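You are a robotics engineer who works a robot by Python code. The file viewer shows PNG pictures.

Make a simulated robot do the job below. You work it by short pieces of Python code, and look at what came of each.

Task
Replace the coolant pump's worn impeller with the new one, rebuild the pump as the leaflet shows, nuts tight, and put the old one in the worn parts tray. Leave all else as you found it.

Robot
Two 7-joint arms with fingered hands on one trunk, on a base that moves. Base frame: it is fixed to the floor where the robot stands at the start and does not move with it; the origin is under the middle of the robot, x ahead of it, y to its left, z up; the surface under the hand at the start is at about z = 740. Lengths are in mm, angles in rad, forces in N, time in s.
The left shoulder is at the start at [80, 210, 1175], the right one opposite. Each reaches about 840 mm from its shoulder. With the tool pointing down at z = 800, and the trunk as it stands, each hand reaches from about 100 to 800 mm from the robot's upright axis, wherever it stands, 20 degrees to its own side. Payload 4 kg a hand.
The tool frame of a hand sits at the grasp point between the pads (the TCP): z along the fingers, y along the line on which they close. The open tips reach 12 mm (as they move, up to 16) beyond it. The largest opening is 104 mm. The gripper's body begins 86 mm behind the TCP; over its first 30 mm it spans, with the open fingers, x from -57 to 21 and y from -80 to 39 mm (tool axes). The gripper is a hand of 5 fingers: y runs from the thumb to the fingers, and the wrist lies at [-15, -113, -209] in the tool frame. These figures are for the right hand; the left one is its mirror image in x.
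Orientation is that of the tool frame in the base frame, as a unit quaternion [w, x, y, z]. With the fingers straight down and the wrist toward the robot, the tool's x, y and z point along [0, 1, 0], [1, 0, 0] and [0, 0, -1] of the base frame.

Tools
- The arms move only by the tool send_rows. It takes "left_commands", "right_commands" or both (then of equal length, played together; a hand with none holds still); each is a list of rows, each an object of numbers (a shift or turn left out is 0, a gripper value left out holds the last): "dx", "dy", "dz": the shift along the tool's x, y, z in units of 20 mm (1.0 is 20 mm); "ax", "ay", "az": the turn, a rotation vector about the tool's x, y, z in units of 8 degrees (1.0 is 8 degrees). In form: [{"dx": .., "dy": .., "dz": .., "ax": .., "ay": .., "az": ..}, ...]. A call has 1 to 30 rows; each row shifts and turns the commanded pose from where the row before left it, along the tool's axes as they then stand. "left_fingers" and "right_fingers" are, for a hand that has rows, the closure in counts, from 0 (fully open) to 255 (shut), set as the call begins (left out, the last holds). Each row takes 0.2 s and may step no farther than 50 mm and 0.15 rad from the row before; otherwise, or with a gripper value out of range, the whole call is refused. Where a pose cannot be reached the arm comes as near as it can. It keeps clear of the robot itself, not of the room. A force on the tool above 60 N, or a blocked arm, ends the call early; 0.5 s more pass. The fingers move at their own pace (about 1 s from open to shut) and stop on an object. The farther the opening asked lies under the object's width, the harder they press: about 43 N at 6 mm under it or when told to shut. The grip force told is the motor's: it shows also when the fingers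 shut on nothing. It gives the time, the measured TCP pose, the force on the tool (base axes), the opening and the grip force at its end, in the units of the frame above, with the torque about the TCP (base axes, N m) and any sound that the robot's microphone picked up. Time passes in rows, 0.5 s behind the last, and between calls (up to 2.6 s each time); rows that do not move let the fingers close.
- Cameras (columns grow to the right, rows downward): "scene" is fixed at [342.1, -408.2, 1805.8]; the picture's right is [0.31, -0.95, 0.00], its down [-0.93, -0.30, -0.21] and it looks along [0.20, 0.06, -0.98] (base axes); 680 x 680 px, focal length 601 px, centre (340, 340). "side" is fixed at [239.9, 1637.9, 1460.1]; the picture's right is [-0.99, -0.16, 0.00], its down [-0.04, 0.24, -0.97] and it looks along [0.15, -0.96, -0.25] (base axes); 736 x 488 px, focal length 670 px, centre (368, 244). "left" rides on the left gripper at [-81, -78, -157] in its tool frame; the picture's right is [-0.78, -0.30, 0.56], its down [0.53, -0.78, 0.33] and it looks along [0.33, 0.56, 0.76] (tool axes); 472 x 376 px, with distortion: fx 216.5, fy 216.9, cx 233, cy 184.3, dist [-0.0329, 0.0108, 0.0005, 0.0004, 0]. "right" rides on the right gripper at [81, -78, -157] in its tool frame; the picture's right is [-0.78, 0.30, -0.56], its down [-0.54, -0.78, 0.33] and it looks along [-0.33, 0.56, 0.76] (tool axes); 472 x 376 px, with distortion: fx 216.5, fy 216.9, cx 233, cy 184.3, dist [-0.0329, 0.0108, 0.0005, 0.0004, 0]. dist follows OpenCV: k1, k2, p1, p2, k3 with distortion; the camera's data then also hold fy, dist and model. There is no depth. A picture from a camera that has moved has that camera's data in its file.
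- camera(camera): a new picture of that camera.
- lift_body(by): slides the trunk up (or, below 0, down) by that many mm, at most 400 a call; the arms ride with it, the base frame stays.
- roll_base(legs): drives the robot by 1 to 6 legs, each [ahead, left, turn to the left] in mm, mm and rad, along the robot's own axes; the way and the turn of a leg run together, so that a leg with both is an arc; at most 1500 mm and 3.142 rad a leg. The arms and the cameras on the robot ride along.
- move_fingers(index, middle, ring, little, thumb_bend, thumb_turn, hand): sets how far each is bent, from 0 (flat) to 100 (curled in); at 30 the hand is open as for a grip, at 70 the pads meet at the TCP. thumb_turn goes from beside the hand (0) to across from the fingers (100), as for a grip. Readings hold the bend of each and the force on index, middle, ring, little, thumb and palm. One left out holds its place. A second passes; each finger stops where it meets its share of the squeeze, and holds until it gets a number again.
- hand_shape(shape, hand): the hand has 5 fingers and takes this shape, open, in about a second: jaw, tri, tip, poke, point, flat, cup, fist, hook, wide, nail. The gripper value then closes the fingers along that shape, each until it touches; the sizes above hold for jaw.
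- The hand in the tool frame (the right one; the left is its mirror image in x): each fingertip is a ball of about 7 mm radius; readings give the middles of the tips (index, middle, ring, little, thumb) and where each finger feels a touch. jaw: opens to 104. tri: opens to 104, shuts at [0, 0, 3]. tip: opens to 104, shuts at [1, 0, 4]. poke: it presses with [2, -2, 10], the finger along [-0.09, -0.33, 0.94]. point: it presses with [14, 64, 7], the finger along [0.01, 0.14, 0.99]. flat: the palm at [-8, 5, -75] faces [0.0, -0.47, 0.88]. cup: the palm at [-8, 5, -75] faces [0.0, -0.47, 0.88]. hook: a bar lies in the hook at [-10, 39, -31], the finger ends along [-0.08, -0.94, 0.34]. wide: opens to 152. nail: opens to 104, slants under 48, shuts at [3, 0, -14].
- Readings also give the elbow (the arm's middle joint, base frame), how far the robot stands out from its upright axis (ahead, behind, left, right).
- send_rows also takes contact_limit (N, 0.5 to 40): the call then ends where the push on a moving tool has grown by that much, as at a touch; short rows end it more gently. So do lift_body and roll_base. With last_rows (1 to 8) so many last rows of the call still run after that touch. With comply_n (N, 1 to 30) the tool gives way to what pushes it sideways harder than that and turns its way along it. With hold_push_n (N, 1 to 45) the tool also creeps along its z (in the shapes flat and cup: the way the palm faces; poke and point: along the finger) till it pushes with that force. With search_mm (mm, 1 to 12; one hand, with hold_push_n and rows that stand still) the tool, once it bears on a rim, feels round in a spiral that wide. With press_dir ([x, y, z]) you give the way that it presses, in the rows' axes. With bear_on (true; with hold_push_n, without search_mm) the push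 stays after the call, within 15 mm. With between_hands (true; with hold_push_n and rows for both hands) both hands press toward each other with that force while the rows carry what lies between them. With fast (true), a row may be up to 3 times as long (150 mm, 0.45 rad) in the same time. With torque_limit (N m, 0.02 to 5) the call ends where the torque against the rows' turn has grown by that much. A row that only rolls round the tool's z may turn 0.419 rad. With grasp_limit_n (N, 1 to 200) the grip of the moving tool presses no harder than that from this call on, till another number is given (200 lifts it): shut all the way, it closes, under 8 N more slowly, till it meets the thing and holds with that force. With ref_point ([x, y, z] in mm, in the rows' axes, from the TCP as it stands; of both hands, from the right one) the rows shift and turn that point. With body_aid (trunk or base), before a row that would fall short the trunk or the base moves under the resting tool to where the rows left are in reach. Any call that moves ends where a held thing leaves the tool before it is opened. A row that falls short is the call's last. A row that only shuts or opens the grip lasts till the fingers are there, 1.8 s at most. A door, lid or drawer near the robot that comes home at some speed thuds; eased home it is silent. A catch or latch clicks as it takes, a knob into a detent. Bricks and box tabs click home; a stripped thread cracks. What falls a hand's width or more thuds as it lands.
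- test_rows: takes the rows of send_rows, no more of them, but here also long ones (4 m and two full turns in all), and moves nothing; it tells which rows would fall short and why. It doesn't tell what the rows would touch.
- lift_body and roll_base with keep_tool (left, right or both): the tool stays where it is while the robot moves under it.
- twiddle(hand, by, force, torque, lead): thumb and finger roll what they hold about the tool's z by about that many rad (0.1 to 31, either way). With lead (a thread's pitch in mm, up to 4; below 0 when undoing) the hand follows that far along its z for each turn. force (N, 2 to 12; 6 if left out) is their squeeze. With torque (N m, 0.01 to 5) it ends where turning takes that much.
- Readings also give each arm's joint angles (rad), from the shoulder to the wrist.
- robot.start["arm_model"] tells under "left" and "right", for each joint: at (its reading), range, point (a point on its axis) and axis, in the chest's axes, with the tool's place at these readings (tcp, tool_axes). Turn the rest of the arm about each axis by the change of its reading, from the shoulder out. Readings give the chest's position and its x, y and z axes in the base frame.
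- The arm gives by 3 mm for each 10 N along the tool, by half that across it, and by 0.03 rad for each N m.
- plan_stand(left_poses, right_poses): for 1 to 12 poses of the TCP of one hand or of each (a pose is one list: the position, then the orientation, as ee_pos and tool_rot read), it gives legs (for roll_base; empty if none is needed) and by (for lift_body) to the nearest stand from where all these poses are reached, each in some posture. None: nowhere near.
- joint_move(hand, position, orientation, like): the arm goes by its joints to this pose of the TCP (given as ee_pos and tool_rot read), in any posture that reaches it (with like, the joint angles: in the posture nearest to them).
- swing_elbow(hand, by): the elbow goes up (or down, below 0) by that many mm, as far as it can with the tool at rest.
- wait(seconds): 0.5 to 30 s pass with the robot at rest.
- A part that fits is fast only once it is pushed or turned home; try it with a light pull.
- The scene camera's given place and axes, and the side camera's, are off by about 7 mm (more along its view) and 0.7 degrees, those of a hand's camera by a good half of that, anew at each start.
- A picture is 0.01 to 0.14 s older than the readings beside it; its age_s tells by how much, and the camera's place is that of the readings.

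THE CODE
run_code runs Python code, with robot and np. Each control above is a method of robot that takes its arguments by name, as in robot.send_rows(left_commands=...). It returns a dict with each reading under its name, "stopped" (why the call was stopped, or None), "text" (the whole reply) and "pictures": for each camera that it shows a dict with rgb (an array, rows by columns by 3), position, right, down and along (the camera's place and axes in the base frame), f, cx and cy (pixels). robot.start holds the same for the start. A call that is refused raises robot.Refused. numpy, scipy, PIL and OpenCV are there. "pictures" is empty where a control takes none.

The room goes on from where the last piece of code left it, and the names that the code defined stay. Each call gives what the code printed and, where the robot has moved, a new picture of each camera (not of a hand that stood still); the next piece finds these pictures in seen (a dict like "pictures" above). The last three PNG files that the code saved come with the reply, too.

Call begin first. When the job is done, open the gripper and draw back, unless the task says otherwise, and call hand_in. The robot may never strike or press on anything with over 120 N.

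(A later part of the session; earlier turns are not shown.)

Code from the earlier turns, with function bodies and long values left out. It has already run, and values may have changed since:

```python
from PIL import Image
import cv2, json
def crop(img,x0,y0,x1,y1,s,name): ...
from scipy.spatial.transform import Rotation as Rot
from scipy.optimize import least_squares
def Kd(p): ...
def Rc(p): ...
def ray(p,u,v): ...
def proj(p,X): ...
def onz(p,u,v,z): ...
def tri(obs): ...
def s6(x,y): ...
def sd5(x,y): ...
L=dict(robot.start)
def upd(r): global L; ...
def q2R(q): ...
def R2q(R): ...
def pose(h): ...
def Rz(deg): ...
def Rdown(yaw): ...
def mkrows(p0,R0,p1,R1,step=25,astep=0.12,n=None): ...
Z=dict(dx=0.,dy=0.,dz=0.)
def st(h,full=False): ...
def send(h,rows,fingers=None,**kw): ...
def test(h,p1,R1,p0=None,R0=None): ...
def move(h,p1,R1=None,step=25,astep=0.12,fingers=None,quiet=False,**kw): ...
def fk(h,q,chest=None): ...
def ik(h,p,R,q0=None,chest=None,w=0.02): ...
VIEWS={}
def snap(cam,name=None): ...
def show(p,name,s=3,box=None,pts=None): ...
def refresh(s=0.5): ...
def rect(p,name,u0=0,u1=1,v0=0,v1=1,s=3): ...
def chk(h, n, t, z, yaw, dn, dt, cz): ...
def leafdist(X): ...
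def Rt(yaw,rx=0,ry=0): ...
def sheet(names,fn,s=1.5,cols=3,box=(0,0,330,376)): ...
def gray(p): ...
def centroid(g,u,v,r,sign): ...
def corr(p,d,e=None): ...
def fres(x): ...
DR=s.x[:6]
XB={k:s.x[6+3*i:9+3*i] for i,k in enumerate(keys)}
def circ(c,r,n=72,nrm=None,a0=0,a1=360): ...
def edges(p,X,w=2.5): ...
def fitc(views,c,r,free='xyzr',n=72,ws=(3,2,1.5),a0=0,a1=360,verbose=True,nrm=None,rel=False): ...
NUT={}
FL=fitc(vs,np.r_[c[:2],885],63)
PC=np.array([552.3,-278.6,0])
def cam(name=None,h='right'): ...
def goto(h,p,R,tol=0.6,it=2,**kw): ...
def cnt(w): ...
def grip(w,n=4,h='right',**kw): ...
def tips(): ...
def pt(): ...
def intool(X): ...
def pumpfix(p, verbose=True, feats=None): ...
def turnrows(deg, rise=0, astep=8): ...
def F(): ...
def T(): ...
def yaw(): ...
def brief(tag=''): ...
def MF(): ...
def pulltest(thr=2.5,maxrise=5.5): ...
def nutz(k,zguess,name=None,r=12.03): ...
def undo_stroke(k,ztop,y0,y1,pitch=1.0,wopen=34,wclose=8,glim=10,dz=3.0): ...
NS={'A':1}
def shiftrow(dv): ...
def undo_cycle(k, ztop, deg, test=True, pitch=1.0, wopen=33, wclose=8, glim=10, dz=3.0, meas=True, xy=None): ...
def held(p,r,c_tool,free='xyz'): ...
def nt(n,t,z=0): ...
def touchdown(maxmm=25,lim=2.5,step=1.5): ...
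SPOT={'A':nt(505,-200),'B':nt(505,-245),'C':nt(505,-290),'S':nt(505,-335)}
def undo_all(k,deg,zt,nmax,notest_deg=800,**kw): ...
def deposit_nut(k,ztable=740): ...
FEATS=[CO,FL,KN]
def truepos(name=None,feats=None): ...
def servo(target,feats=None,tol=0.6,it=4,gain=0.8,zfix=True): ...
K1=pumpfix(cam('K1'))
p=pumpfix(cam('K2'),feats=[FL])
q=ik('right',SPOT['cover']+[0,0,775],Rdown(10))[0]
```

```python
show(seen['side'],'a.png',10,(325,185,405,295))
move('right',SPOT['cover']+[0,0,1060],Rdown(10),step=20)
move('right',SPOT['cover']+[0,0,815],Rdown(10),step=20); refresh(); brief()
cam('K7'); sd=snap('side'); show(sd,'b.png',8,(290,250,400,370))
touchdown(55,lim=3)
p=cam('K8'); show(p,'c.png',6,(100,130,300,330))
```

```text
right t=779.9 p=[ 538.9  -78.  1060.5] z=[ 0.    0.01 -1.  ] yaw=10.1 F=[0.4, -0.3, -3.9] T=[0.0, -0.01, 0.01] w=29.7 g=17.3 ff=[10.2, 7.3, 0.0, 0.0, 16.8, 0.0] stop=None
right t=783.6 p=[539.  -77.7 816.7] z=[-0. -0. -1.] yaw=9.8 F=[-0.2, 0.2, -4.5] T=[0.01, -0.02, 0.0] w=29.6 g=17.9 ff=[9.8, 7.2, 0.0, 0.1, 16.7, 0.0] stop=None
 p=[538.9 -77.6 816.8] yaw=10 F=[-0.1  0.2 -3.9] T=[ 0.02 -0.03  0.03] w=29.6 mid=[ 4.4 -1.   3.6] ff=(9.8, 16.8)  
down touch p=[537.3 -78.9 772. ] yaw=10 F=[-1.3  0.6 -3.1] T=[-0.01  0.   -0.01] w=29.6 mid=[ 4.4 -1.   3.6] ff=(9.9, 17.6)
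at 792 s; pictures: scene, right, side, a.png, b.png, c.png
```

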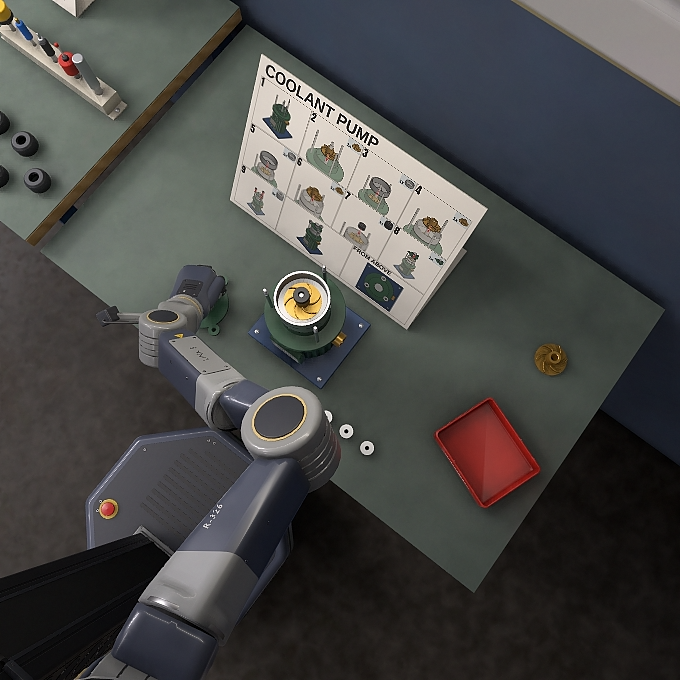

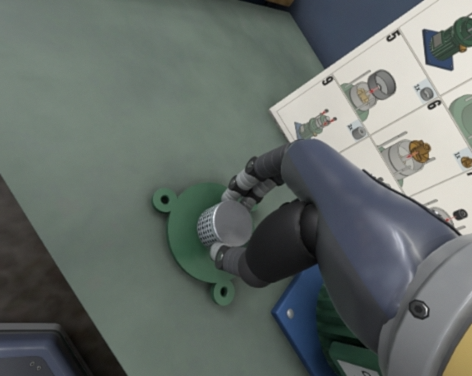

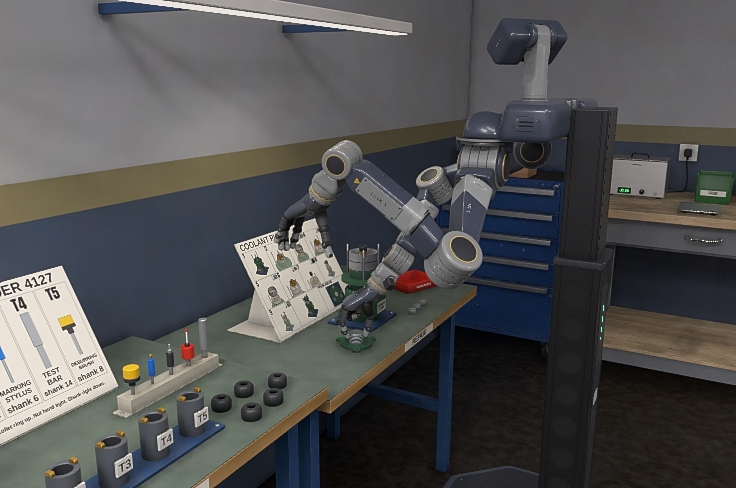

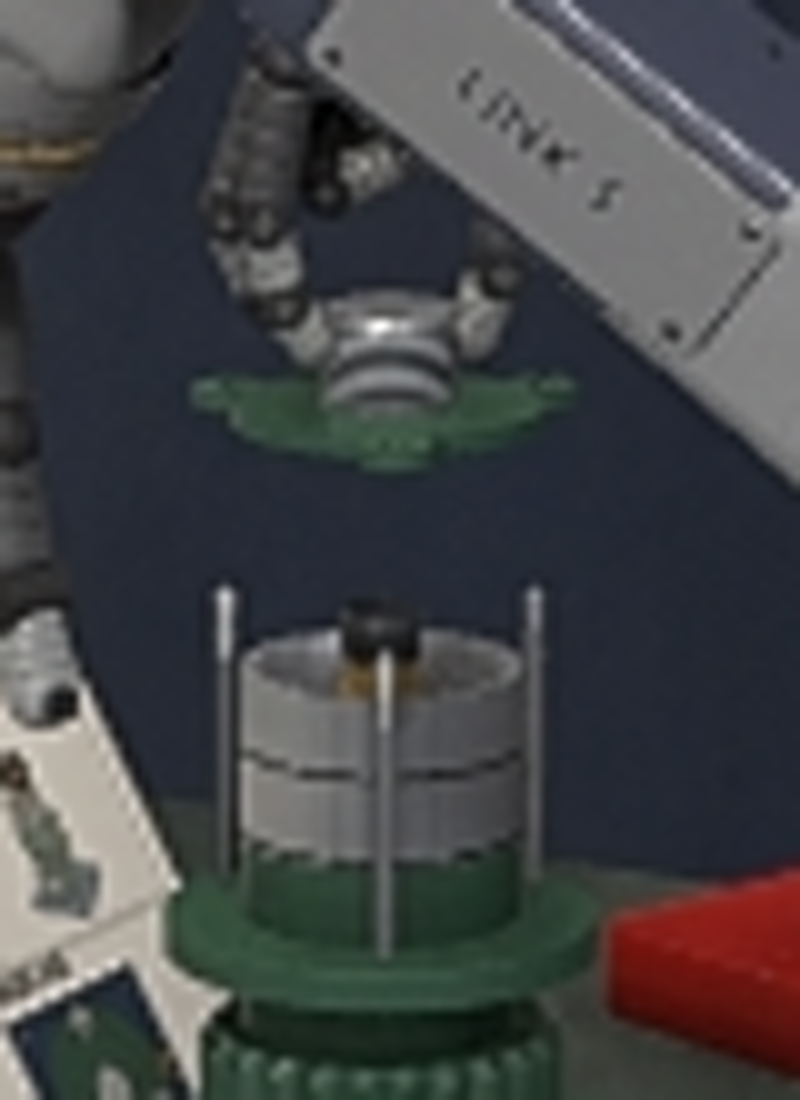

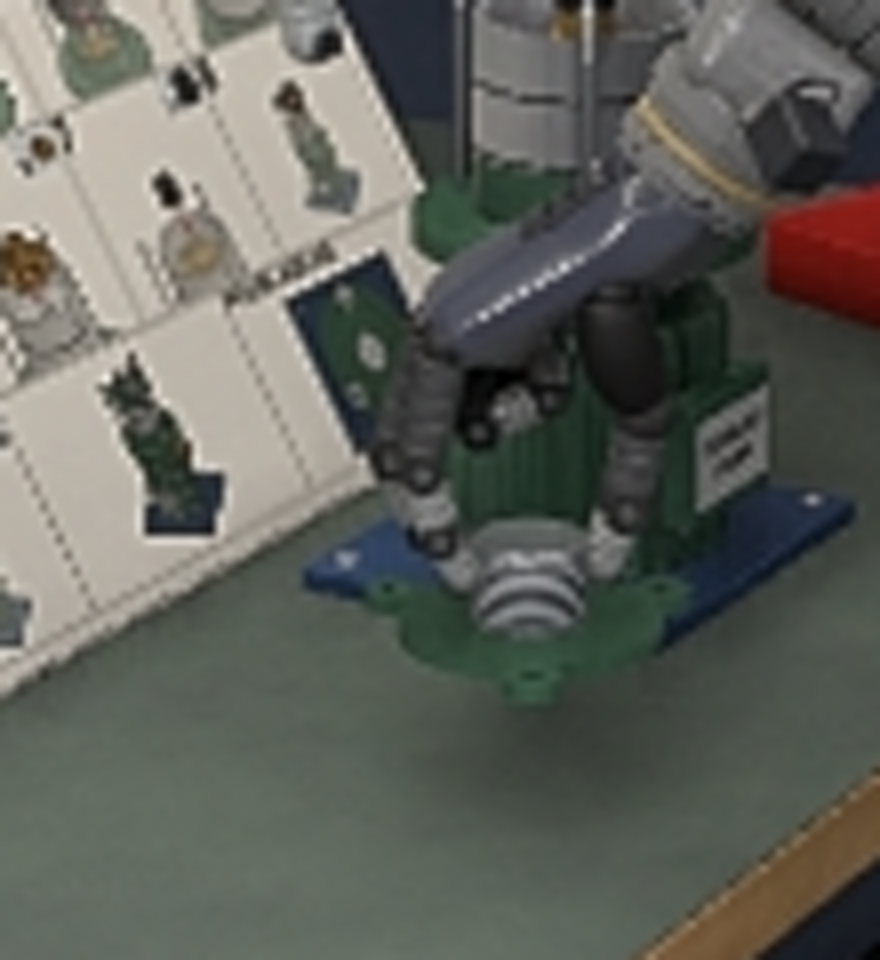

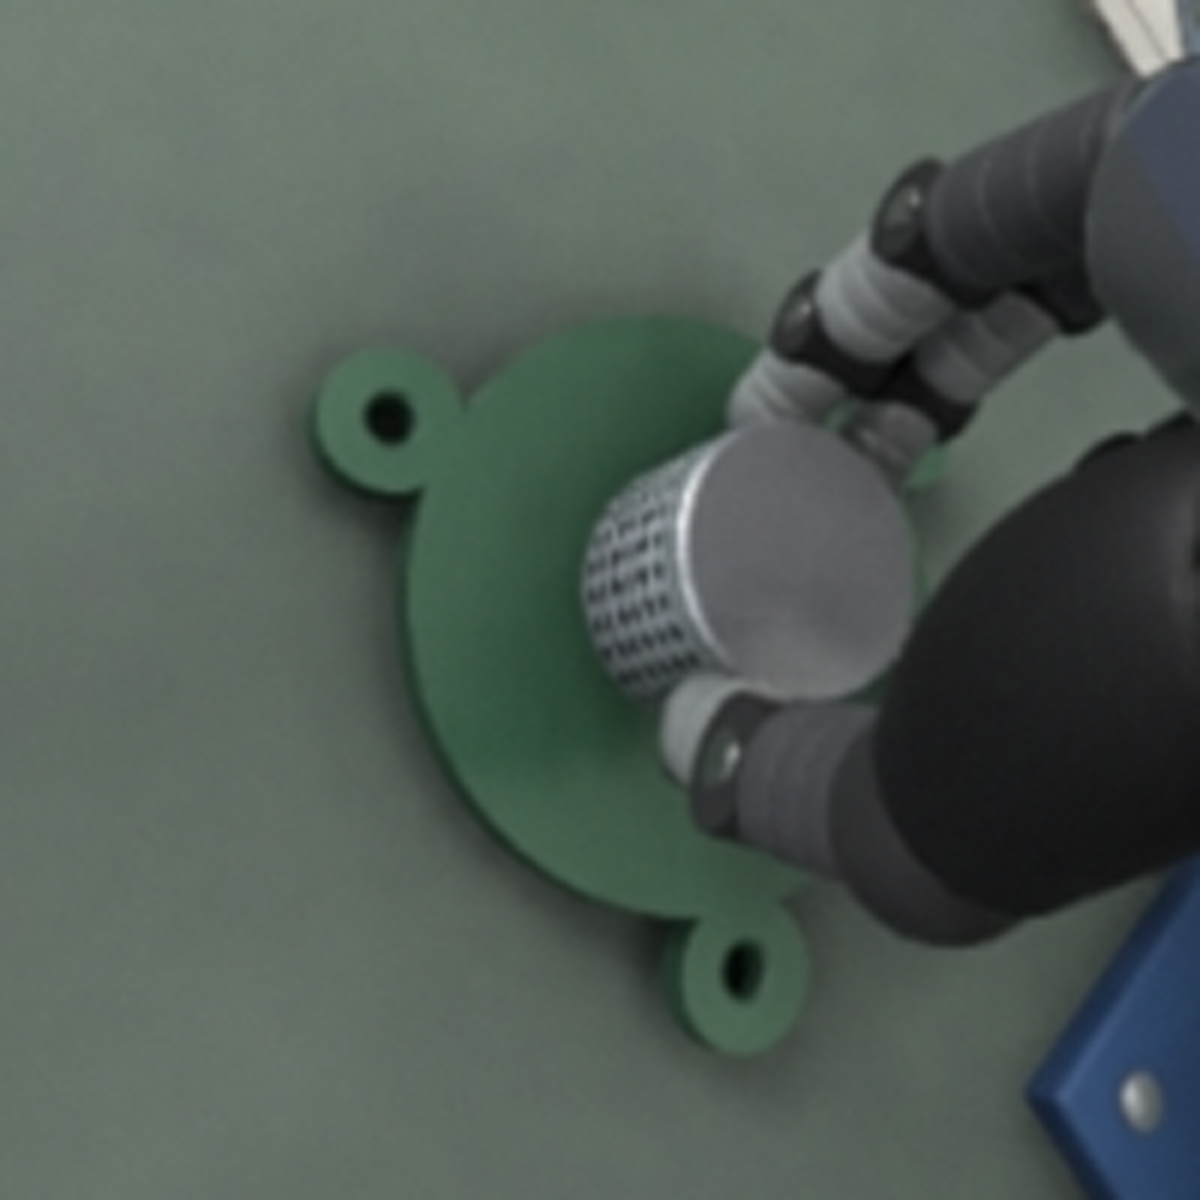

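```python
def settle(target=0.5,maxn=5,d=1.0):
    for i in range(maxn):
        if MF()[2]>target: break
        send('right',[dict(dz=d/20)]+[Z]*3); 
    brief('settled')
send('right',[Z]*3); settle(0.0)
COVERPICK=pose('right'); cam('K9')
grip(60,5); send('right',[dict(dz=-0.5)]*5); refresh()
p=cam('K10'); x=fitc([p],np.r_[COVERPICK[0][:2],750],45.93,'xyz',ws=(5,3,2,1.5)); SPOT['cover']=x[:3].copy()
move('right',np.r_[SPOT['cover'][:2],1050],Rdown(10),quiet=True)
r=upd(robot.hand_shape(shape='tip',hand='right'))
top=PC+[0,0,970]
for i,(y,off) in enumerate([(0,(70,-45,35)),(45,(50,0,35)),(-35,(40,0,35))]):
    R=Rdown(y); move('right',top-R@np.array(off,float)+[0,0,10 if i==0 else 0],R,quiet=True); refresh(0.7); st('right'); cam(f'O{i}')
sheet(['O0','O1','O2'],'a.png',s=3.5,cols=2,box=(30,150,240,350))
```

```text
settled p=[539.4 -79.  772.3] yaw=10 F=[1.8 0.9 0.9] T=[-0.01 -0.04  0.01] w=30.1 mid=[ 3.1 -1.1  3.8] ff=(11.7, 17.6)  
fit [539.   -79.5  748.63  45.93] med 0.08 n 41
right t=807.1 p=[ 595.6 -349.2 1013.8] z=[ 0.  0. -1.] yaw=0.3 F=[-0.4, -0.1, -0.8] T=[0.01, -0.01, 0.01] w=94.7 g=0.1 ff=[0.0, 0.1, 0.1, 0.0, 0.1, 0.0] stop=None
right t=809.9 p=[ 588.7 -314.8 1003.9] z=[ 0.  0. -1.] yaw=45.0 F=[-0.3, 0.4, -0.3] T=[-0.01, -0.02, 0.01] w=95.6 g=0.0 ff=[0.0, 0.1, 0.1, 0.1, 0.0, 0.0] stop=None
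right t=813.8 p=[ 530.1 -311.7 1005.5] z=[ 0.  0. -1.] yaw=-35.1 F=[0.1, 0.0, 0.1] T=[0.03, 0.02, 0.05] w=95.6 g=0.0 ff=[0.0, 0.0, 0.0, 0.0, 0.0, 0.0] stop=None
at 814 s; pictures: scene, right, side, a.png
```

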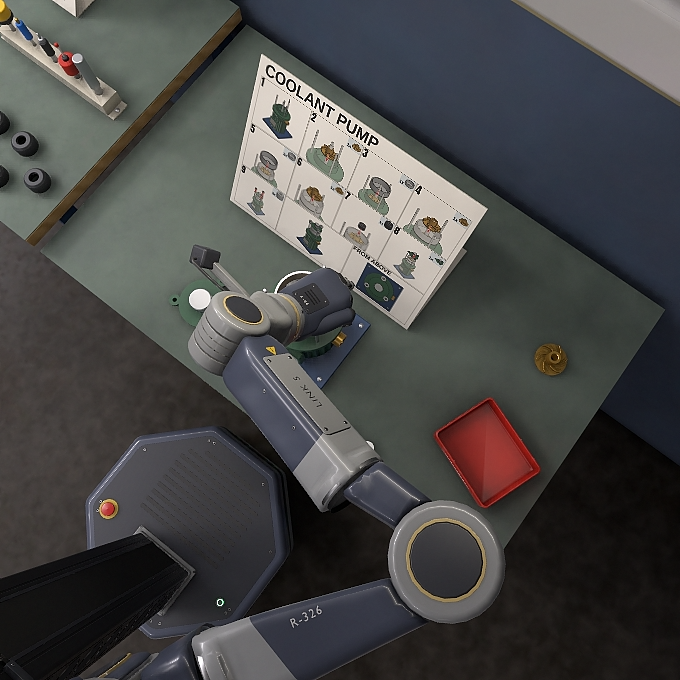

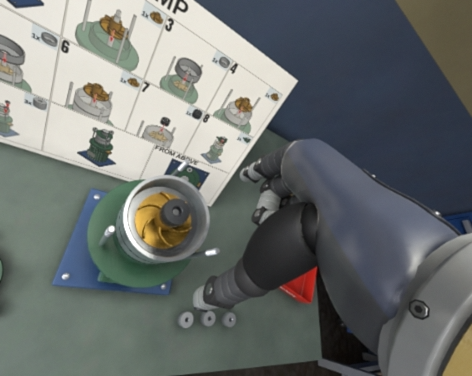

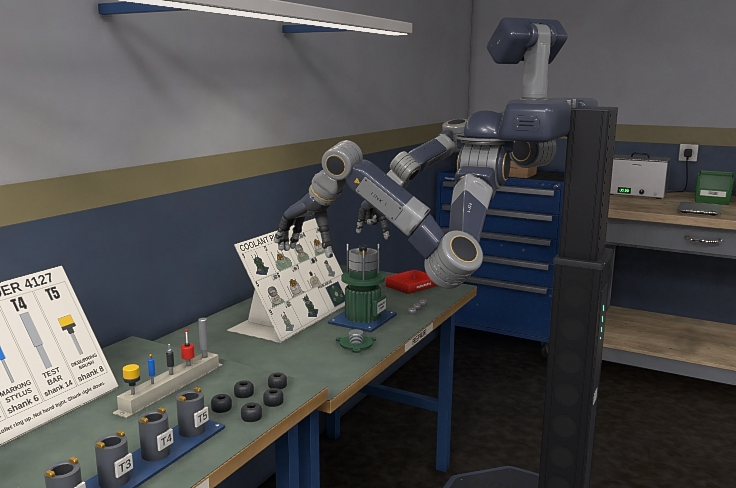

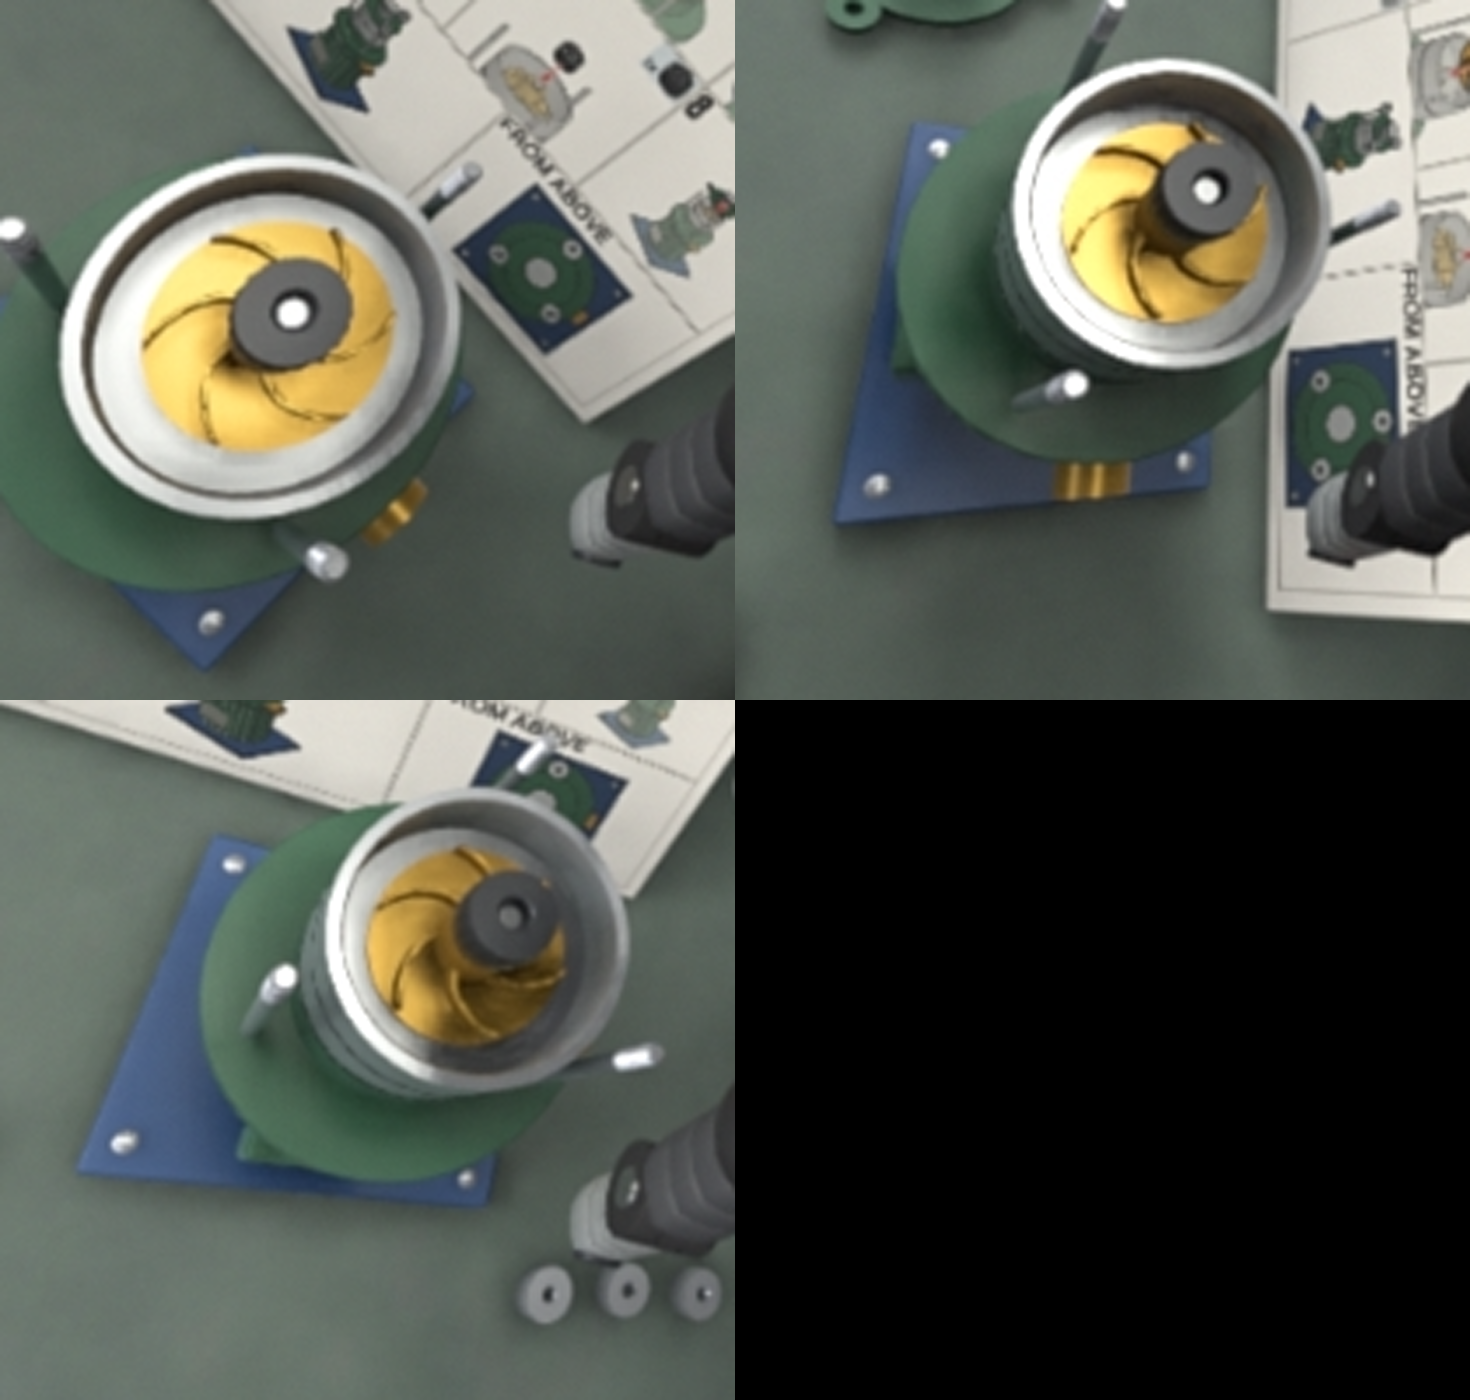

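```python
BOLT=[XB['b%d'%i] for i in(1,2,3,4)]
OV=[corr(VIEWS[f'O{i}'],DR) for i in range(3)]
def px(i,x,y): 
    ox,oy=[(0,0),(735,0),(0,700)][i]; return (30+(x-ox+.5)/3.5-.5,150+(y-oy+.5)/3.5-.5)
print('studA',tri([(OV[0],*px(0,13,229)),(OV[2],*px(2,286,976))]))
print('studB',tri([(OV[0],*px(0,471,172)),(OV[1],*px(1,1391,210)),(OV[2],*px(2,545,746))]))
print('studC',tri([(OV[0],*px(0,331,563)),(OV[1],*px(1,1076,384)),(OV[2],*px(2,654,1054))]))
print('shaft top',tri([(OV[0],*px(0,292,314)),(OV[1],*px(1,1207,190)),(OV[2],*px(2,512,916))]))
RIMO=fitc(OV,PC+[0,0,956],42.5); RIMI=fitc(OV,PC+[0,0,956],38.5,ws=(2,1.5,1.5))
SN=fitc(OV,PC+[0,0,968],12); IMP=fitc(OV,PC+[0,0,936],28)
ims=[]
for p in OV:
    c_=proj(p,PC+[0,0,950])[0]
    ims.append(show(p,'a.png',5,(c_[0]-70,c_[1]-70,c_[0]+70,c_[1]+70),np.vstack([proj(p,circ(f[:3],f[3],40)) for f in [RIMO,RIMI,SN,IMP,FL]]))[:690,:690])
Image.fromarray(np.vstack([np.hstack(ims[:2]),np.hstack([ims[2],ims[2]*0])])).save('a.png')
```

```text
studA (array([ 542.08, -226.13,  972.48]), [array([-0.6,  0.9]), array([-0.1, -0.8])])
studB (array([ 603.33, -297.25,  968.6 ]), [array([-0.1,  0.6]), array([-1.5, -0. ]), array([ 0.4, -2. ])])
studC (array([ 511.13, -313.63,  970.64]), [array([0.9, 0.7]), array([-1.8, -0.5]), array([-0.2, -1.3])])
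shaft top (array([ 551.74, -279.07,  970.67]), [array([0.7, 0.2]), array([-1. , -0.3]), array([ 0. , -0.8])])
fit [ 551.94 -278.81  955.82   42.15] med 0.39 n 202
fit [ 552.01 -278.71  955.     38.65] med 0.26 n 207
fit [ 551.39 -278.42  974.89   12.2 ] med 0.37 n 175
fit [ 552.5  -278.75  934.8    29.17] med 0.33 n 185
at 814 s; pictures: a.png
```

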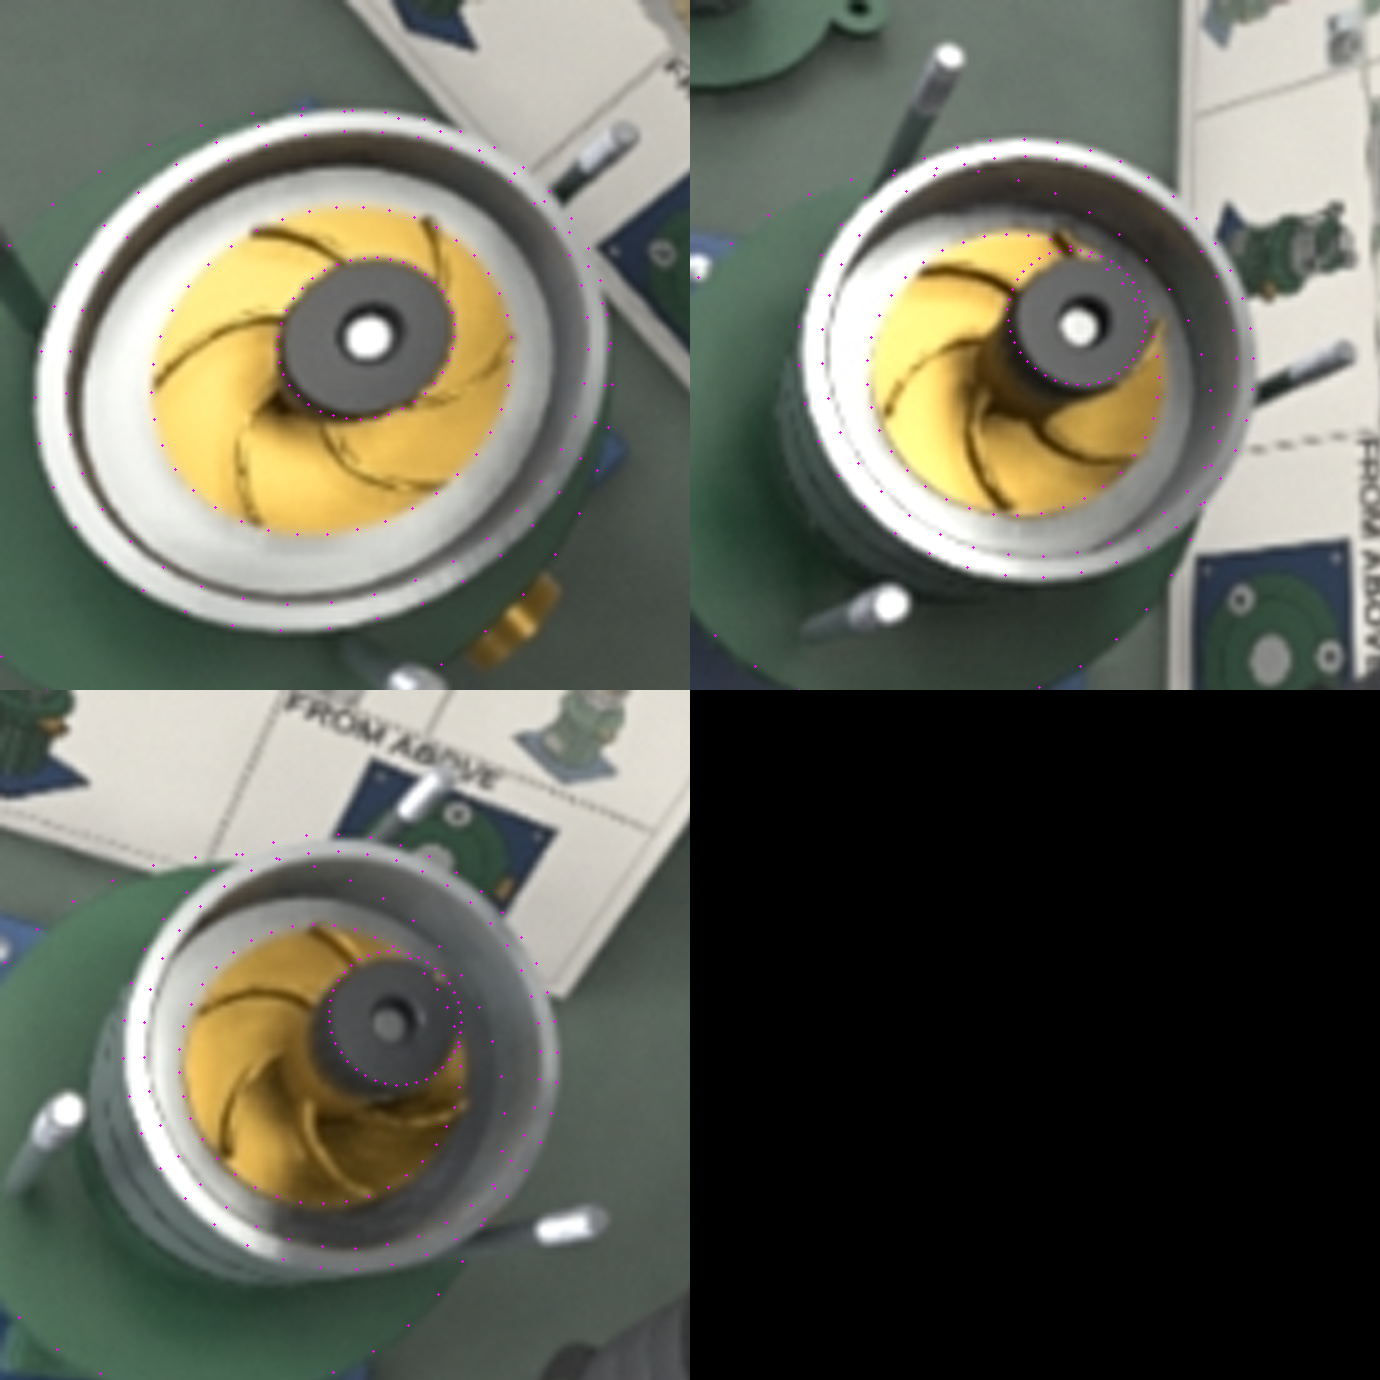

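```python
STUDZ=972.0
def studs(z=None): return [np.r_[NUT[k][:2],STUDZ if z is None else z] for k in'ABC']
def shifted(p,d): 
    q=dict(p);q['position']=p['position']+d[:3]
    if len(d)>3:
        R2=Rot.from_rotvec(d[3:6]).as_matrix()@Rc(p); q['right'],q['down'],q['along']=R2.T
    q['d']=np.array(d[:3]); return q
def boltobs(p,pts=None,r=5):
    g=gray(p); out=[]
    for X in (BOLT if pts is None else pts):
        u,v=proj(p,X)[0]
        if not(8<u<464 and 8<v<368): continue
        ring=np.array([p['rgb'][int(round(v+6*np.sin(a))),int(round(u+6*np.cos(a)))] for a in np.linspace(0,6.28,12,endpoint=False)],float)
        if np.mean(ring[:,2]>ring[:,1]+12)<0.8: continue
        u2,v2=centroid(g,u,v,r,1)
        if np.hypot(u2-u,v2-v)<3: out.append((X,u2,v2))
    return out
def joint(views,circs,ptsobs=None,ws=(3,2,1.5),freexy=False):
    C=np.array(circs,float); D=np.zeros((len(views),6)); nb=[boltobs(p) for p in views]; nc=len(C); sz=STUDZ
    for w in ws:
        ed=[[edges(shifted(p,D[i]),circ(c[:3],c[3],72),w) for c in C] for i,p in enumerate(views)]
        def f(y):
            Dd=y[:6*len(views)].reshape(-1,6); Cc=y[6*len(views):-1].reshape(-1,4); out=[]
            for i,p in enumerate(views):
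                q=shifted(p,Dd[i])
                for c,e in zip(Cc,ed[i]): out.append((((proj(q,circ(c[:3],c[3],72))-e[0])*e[1]).sum(1)*np.sqrt(np.minimum(e[3],40)/40))[e[2]]*0.6)
                for X,u,v in nb[i]: out.append(proj(q,X)[0]-[u,v])
                if ptsobs:
                    for k,u,v in ptsobs[i]: out.append(proj(q,np.r_[NUT[k][:2],y[-1]])[0]-[u,v])
                out.append(Dd[i,:3]*0.25); out.append(Dd[i,3:]*100)
            out.append(((Cc[:,:2]-PC[:2])*(0.1 if freexy else 3)).ravel()); out.append([(y[-1]-STUDZ)*0.05])
            return np.concatenate(out)
        s=least_squares(f,np.r_[D.ravel(),C.ravel(),sz],loss='cauchy',f_scale=0.35,x_scale='jac')
        D=s.x[:6*len(views)].reshape(-1,6); C=s.x[6*len(views):-1].reshape(-1,4); sz=s.x[-1]
    print('shifts',D[:,:3],'bolts',[len(b) for b in nb],'studz',sz); print(C)
    return C,[shifted(p,D[i]) for i,p in enumerate(views)]
po=[[('A',*px(0,13,229)),('B',*px(0,471,172)),('C',*px(0,331,563))],[('A',*px(1,1116,1)),('B',*px(1,1391,210)),('C',*px(1,1076,384))],[('A',*px(2,286,976)),('B',*px(2,545,746)),('C',*px(2,654,1054))]]
C_,OV2=joint(OV,[RIMO,RIMI,SN,IMP,FL],po)
RIMO,RIMI,SN,IMP,FL2=C_
```

```text
shifts [[ 0.02 -0.11  0.27]
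 [-0.26  0.62 -1.  ]
 [ 0.45  0.92  0.93]] bolts [2, 1, 2] studz 971.1313368559511
[[ 552.03 -278.66  955.73   42.17]
 [ 552.16 -278.6   954.88   38.66]
 [ 552.26 -278.58  973.3    11.99]
 [ 552.38 -278.57  936.08   29.04]
 [ 552.34 -278.61  878.59   65.59]]
at 814 s; pictures: none, as the robot has not moved
```

```python
NUT['S']=np.r_[PC[:2],973.3,12.0]
FEATS=[RIMO,RIMI,FL2,IMP]
grip(34,5,grasp_limit_n=10)
move('right',PC+[0,0,1000],Rdown(-20),quiet=True)
goto('right',PC+[0,0,990],Rdown(-20))
r=move('right',PC+[0,0,970.5],Rdown(-20),step=4,contact_limit=4); refresh()
p=servo(PC+[0,0,970.5],tol=0.9); VIEWS['S0']=VIEWS['last']
send('right',[Z]*5,fingers=cnt(8),grasp_limit_n=10); brief('grip')
for i in range(4):
    send('right',turnrows(4)+[Z]*3,torque_limit=0.25); brief('turn')
    if L['stopped']: break
if not L['stopped']: send('right',turnrows(30)+[Z]*3,torque_limit=0.25); brief('turn')
cam('S1')
def topview(p,z,c=None,half=45,s=6):
    c=PC if c is None else c
    n=int(2*half*s); g=np.linspace(half,-half,n); xx,yy=np.meshgrid(g,g,indexing='ij')
    X=np.c_[c[0]+xx.ravel(),c[1]+yy.ravel(),np.full(n*n,z)]
    uv=proj(p,X).reshape(n,n,2).astype(np.float32)
    return cv2.remap(p['rgb'],uv[...,0],uv[...,1],cv2.INTER_CUBIC)
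Image.fromarray(np.hstack([topview(p_,939) for p_ in(OV2[0],pumpfix(corr(VIEWS['S0'],DR)),pumpfix(corr(VIEWS['S1'],DR)))])).save('a.png')
sheet(['S0','S1'],'b.png',s=4.5,cols=2,box=(130,160,290,320))
```

```text
right t=821.8 p=[ 552.7 -278.8  990.4] z=[ 0.01  0.01 -1.  ] yaw=-20.0 F=[-0.1, -0.2, -0.4] T=[0.0, -0.02, 0.01] w=33.3 g=0.1 ff=[0.1, 0.0, 0.0, 0.0, 0.1, 0.0] stop=None
right t=823.2 p=[ 551.9 -279.7  970.5] z=[-0.   -0.01 -1.  ] yaw=-19.8 F=[-0.7, -0.4, 0.1] T=[-0.01, 0.01, 0.01] w=33.3 g=0.1 ff=[0.0, 0.1, 0.0, 0.0, 0.1, 0.0] stop=None
  servo err [-0.24  0.92  1.82] shift [ 0.84  0.08 -1.82]
  servo err [ 1.22 -0.41  0.49] shift [-0.02  0.11 -1.39]
  servo err [-0.34  0.47  0.02] shift [-0.46  0.13 -1.92]
grip p=[ 552.8 -279.2  972. ] yaw=-20 F=[-2.5 -1.3  0.3] T=[-0.02 -0.02  0.01] w=20.0 mid=[ 0.5 -1.8  3.8] ff=(7.5, 9.1)  
turn p=[ 552.8 -278.9  972.1] yaw=-16 F=[-0.9 -0.6 -0.2] T=[-0.02 -0.01  0.  ] w=20.1 mid=[ 0.5 -1.8  3.8] ff=(6.9, 8.9)  
turn p=[ 553.9 -277.7  972.8] yaw=-12 F=[-2.2  0.2  0.5] T=[-0.01 -0.02  0.01] w=20.1 mid=[ 0.5 -1.8  3.8] ff=(6.5, 8.6)  
turn p=[ 554.  -277.5  972.8] yaw=-8 F=[-3.2 -0.5  0.2] T=[ 0.   -0.01 -0.01] w=20.1 mid=[ 1.1 -1.8  4.4] ff=(6.5, 8.1)  
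turn p=[ 553.9 -277.9  973.2] yaw=-4 F=[-0.8  0.3 -1. ] T=[-0.02  0.01  0.01] w=20.0 mid=[ 0.4 -1.7  3.2] ff=(6.8, 7.8)  
turn p=[ 552.2 -277.1  973.4] yaw=26 F=[0.4 0.5 0.5] T=[ 0.02 -0.01 -0.06] w=20.0 mid=[ 0.5 -1.4  3. ] ff=(8.2, 7.6)  
camera shift [-0.46  0.13 -1.92]
camera shift [-0.21  0.13  0.36]
at 832 s; pictures: scene, right, side, a.png, b.png
```

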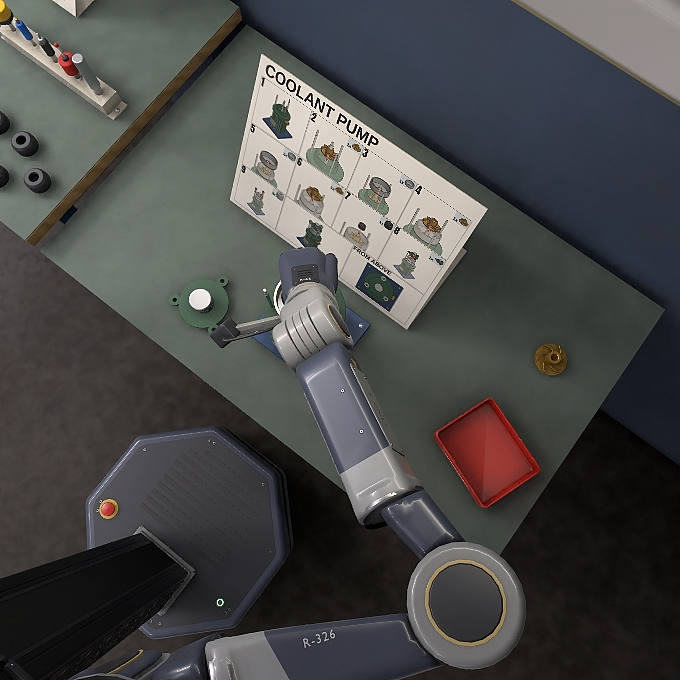

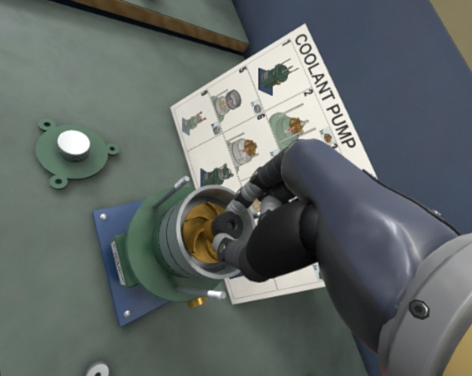

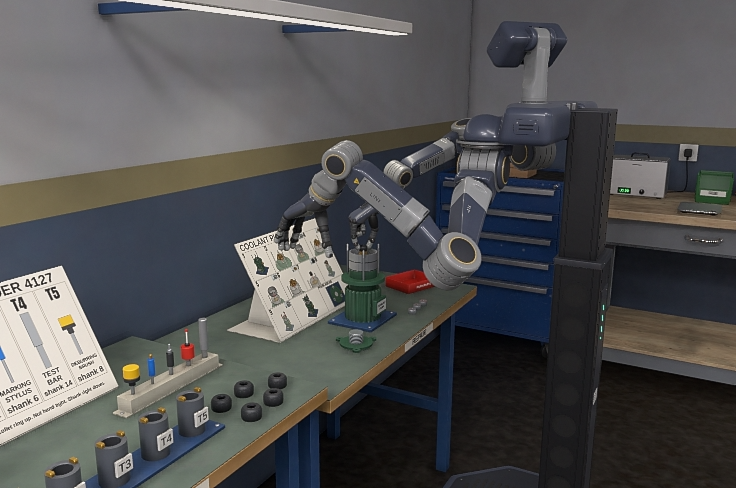

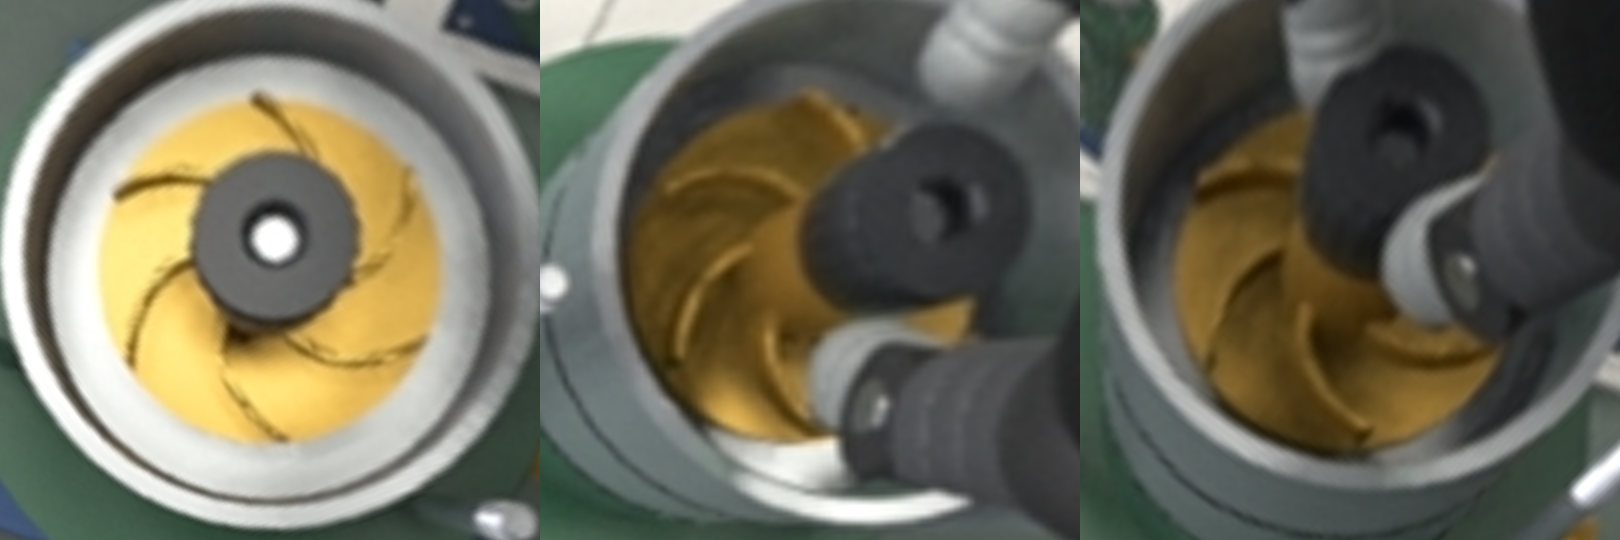

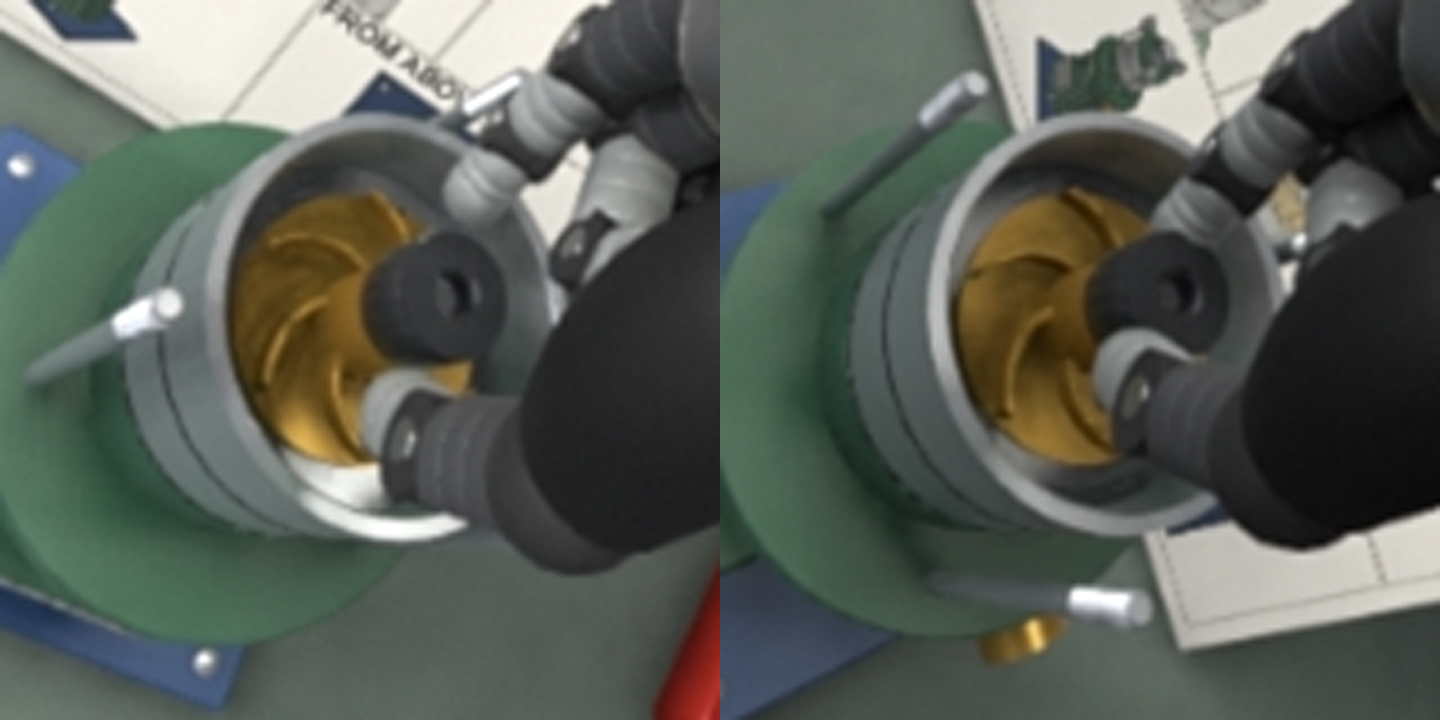

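```python
send('right',turnrows(44,0.15)+[Z]); brief()
free,tot=pulltest(); print(free,tot)
if not free:
    send('right',[dict(dz=tot/20)]); grip(33,3)
    NS['S']=0
    s_,zt=undo_all('S',120,973.6,8,notest_deg=0,pitch=1.25)
p=pumpfix(cam('S2'))
show(p,'b.png',7,(130,160,290,320))
```

```text
p=[ 552.  -277.1  973.3] yaw=70 F=[-2.4  1.4  1.4] T=[ 0.    0.02 -0.05] w=19.5 mid=[ 0.8 -1.4  3.8] ff=(8.2, 8.1)  
False 3.8
S1 z=973.6 grip=[ 0.4 -0.7 -2.3] end=[ 0.7 -0.2 -1.8] yaw=70 F=[-1.8 -0.6  1.1] Tz=-0.02 pull=3.8
S2 z=973.8 grip=[ 1.3  0.4 -3.1] end=[ 0.9  0.  -1.9] yaw=70 F=[ 1.1  0.  -0.2] Tz=0.02 pull=2.5
S3 z=974.5 grip=[ 1.9  0.4 -2.4] end=[ 1.4  1.4 -2.9] yaw=70 F=[1.3 0.1 1.2] Tz=-0.03 pull=2.5
S4 z=974.8 grip=[ 2.2  0.8 -3.7] end=[ 0.3  2.1 -1.4] yaw=70 F=[1.2 1.  0.8] Tz=-0.02 pull=2.5
S5 z=975.3 grip=[ 0.8 -0.2 -4.5] end=[-0.4  2.1 -3.1] yaw=70 F=[1.1 0.4 0.5] Tz=-0.03 pull=2.5
S6 z=975.7 grip=[-0.3 -0.3 -3.9] end=[ 0.1  0.4 -2.3] yaw=70 F=[-0.6 -1.6 -0.4] Tz=-0.03 pull=2.5
S7 z=976.2 grip=[-1.4  0.5 -4.2] end=[ 0.9  0.4 -3.6] yaw=70 F=[ 2.7 -0.9  0.2] Tz=-0.04 pull=2.5
S8 z=976.3 grip=[ 0.9  0.5 -4.5] end=[ 0.3  0.8 -4.8] yaw=70 F=[-3.9  0.6  0.7] Tz=-0.03 pull=2.5
on 976.3105044886129 {'A': 14, 'B': 22, 'C': 22, 'S': 8}
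camera shift [ 1.14  0.34 -1.38]
at 926 s; pictures: scene, right, side, b.png
```

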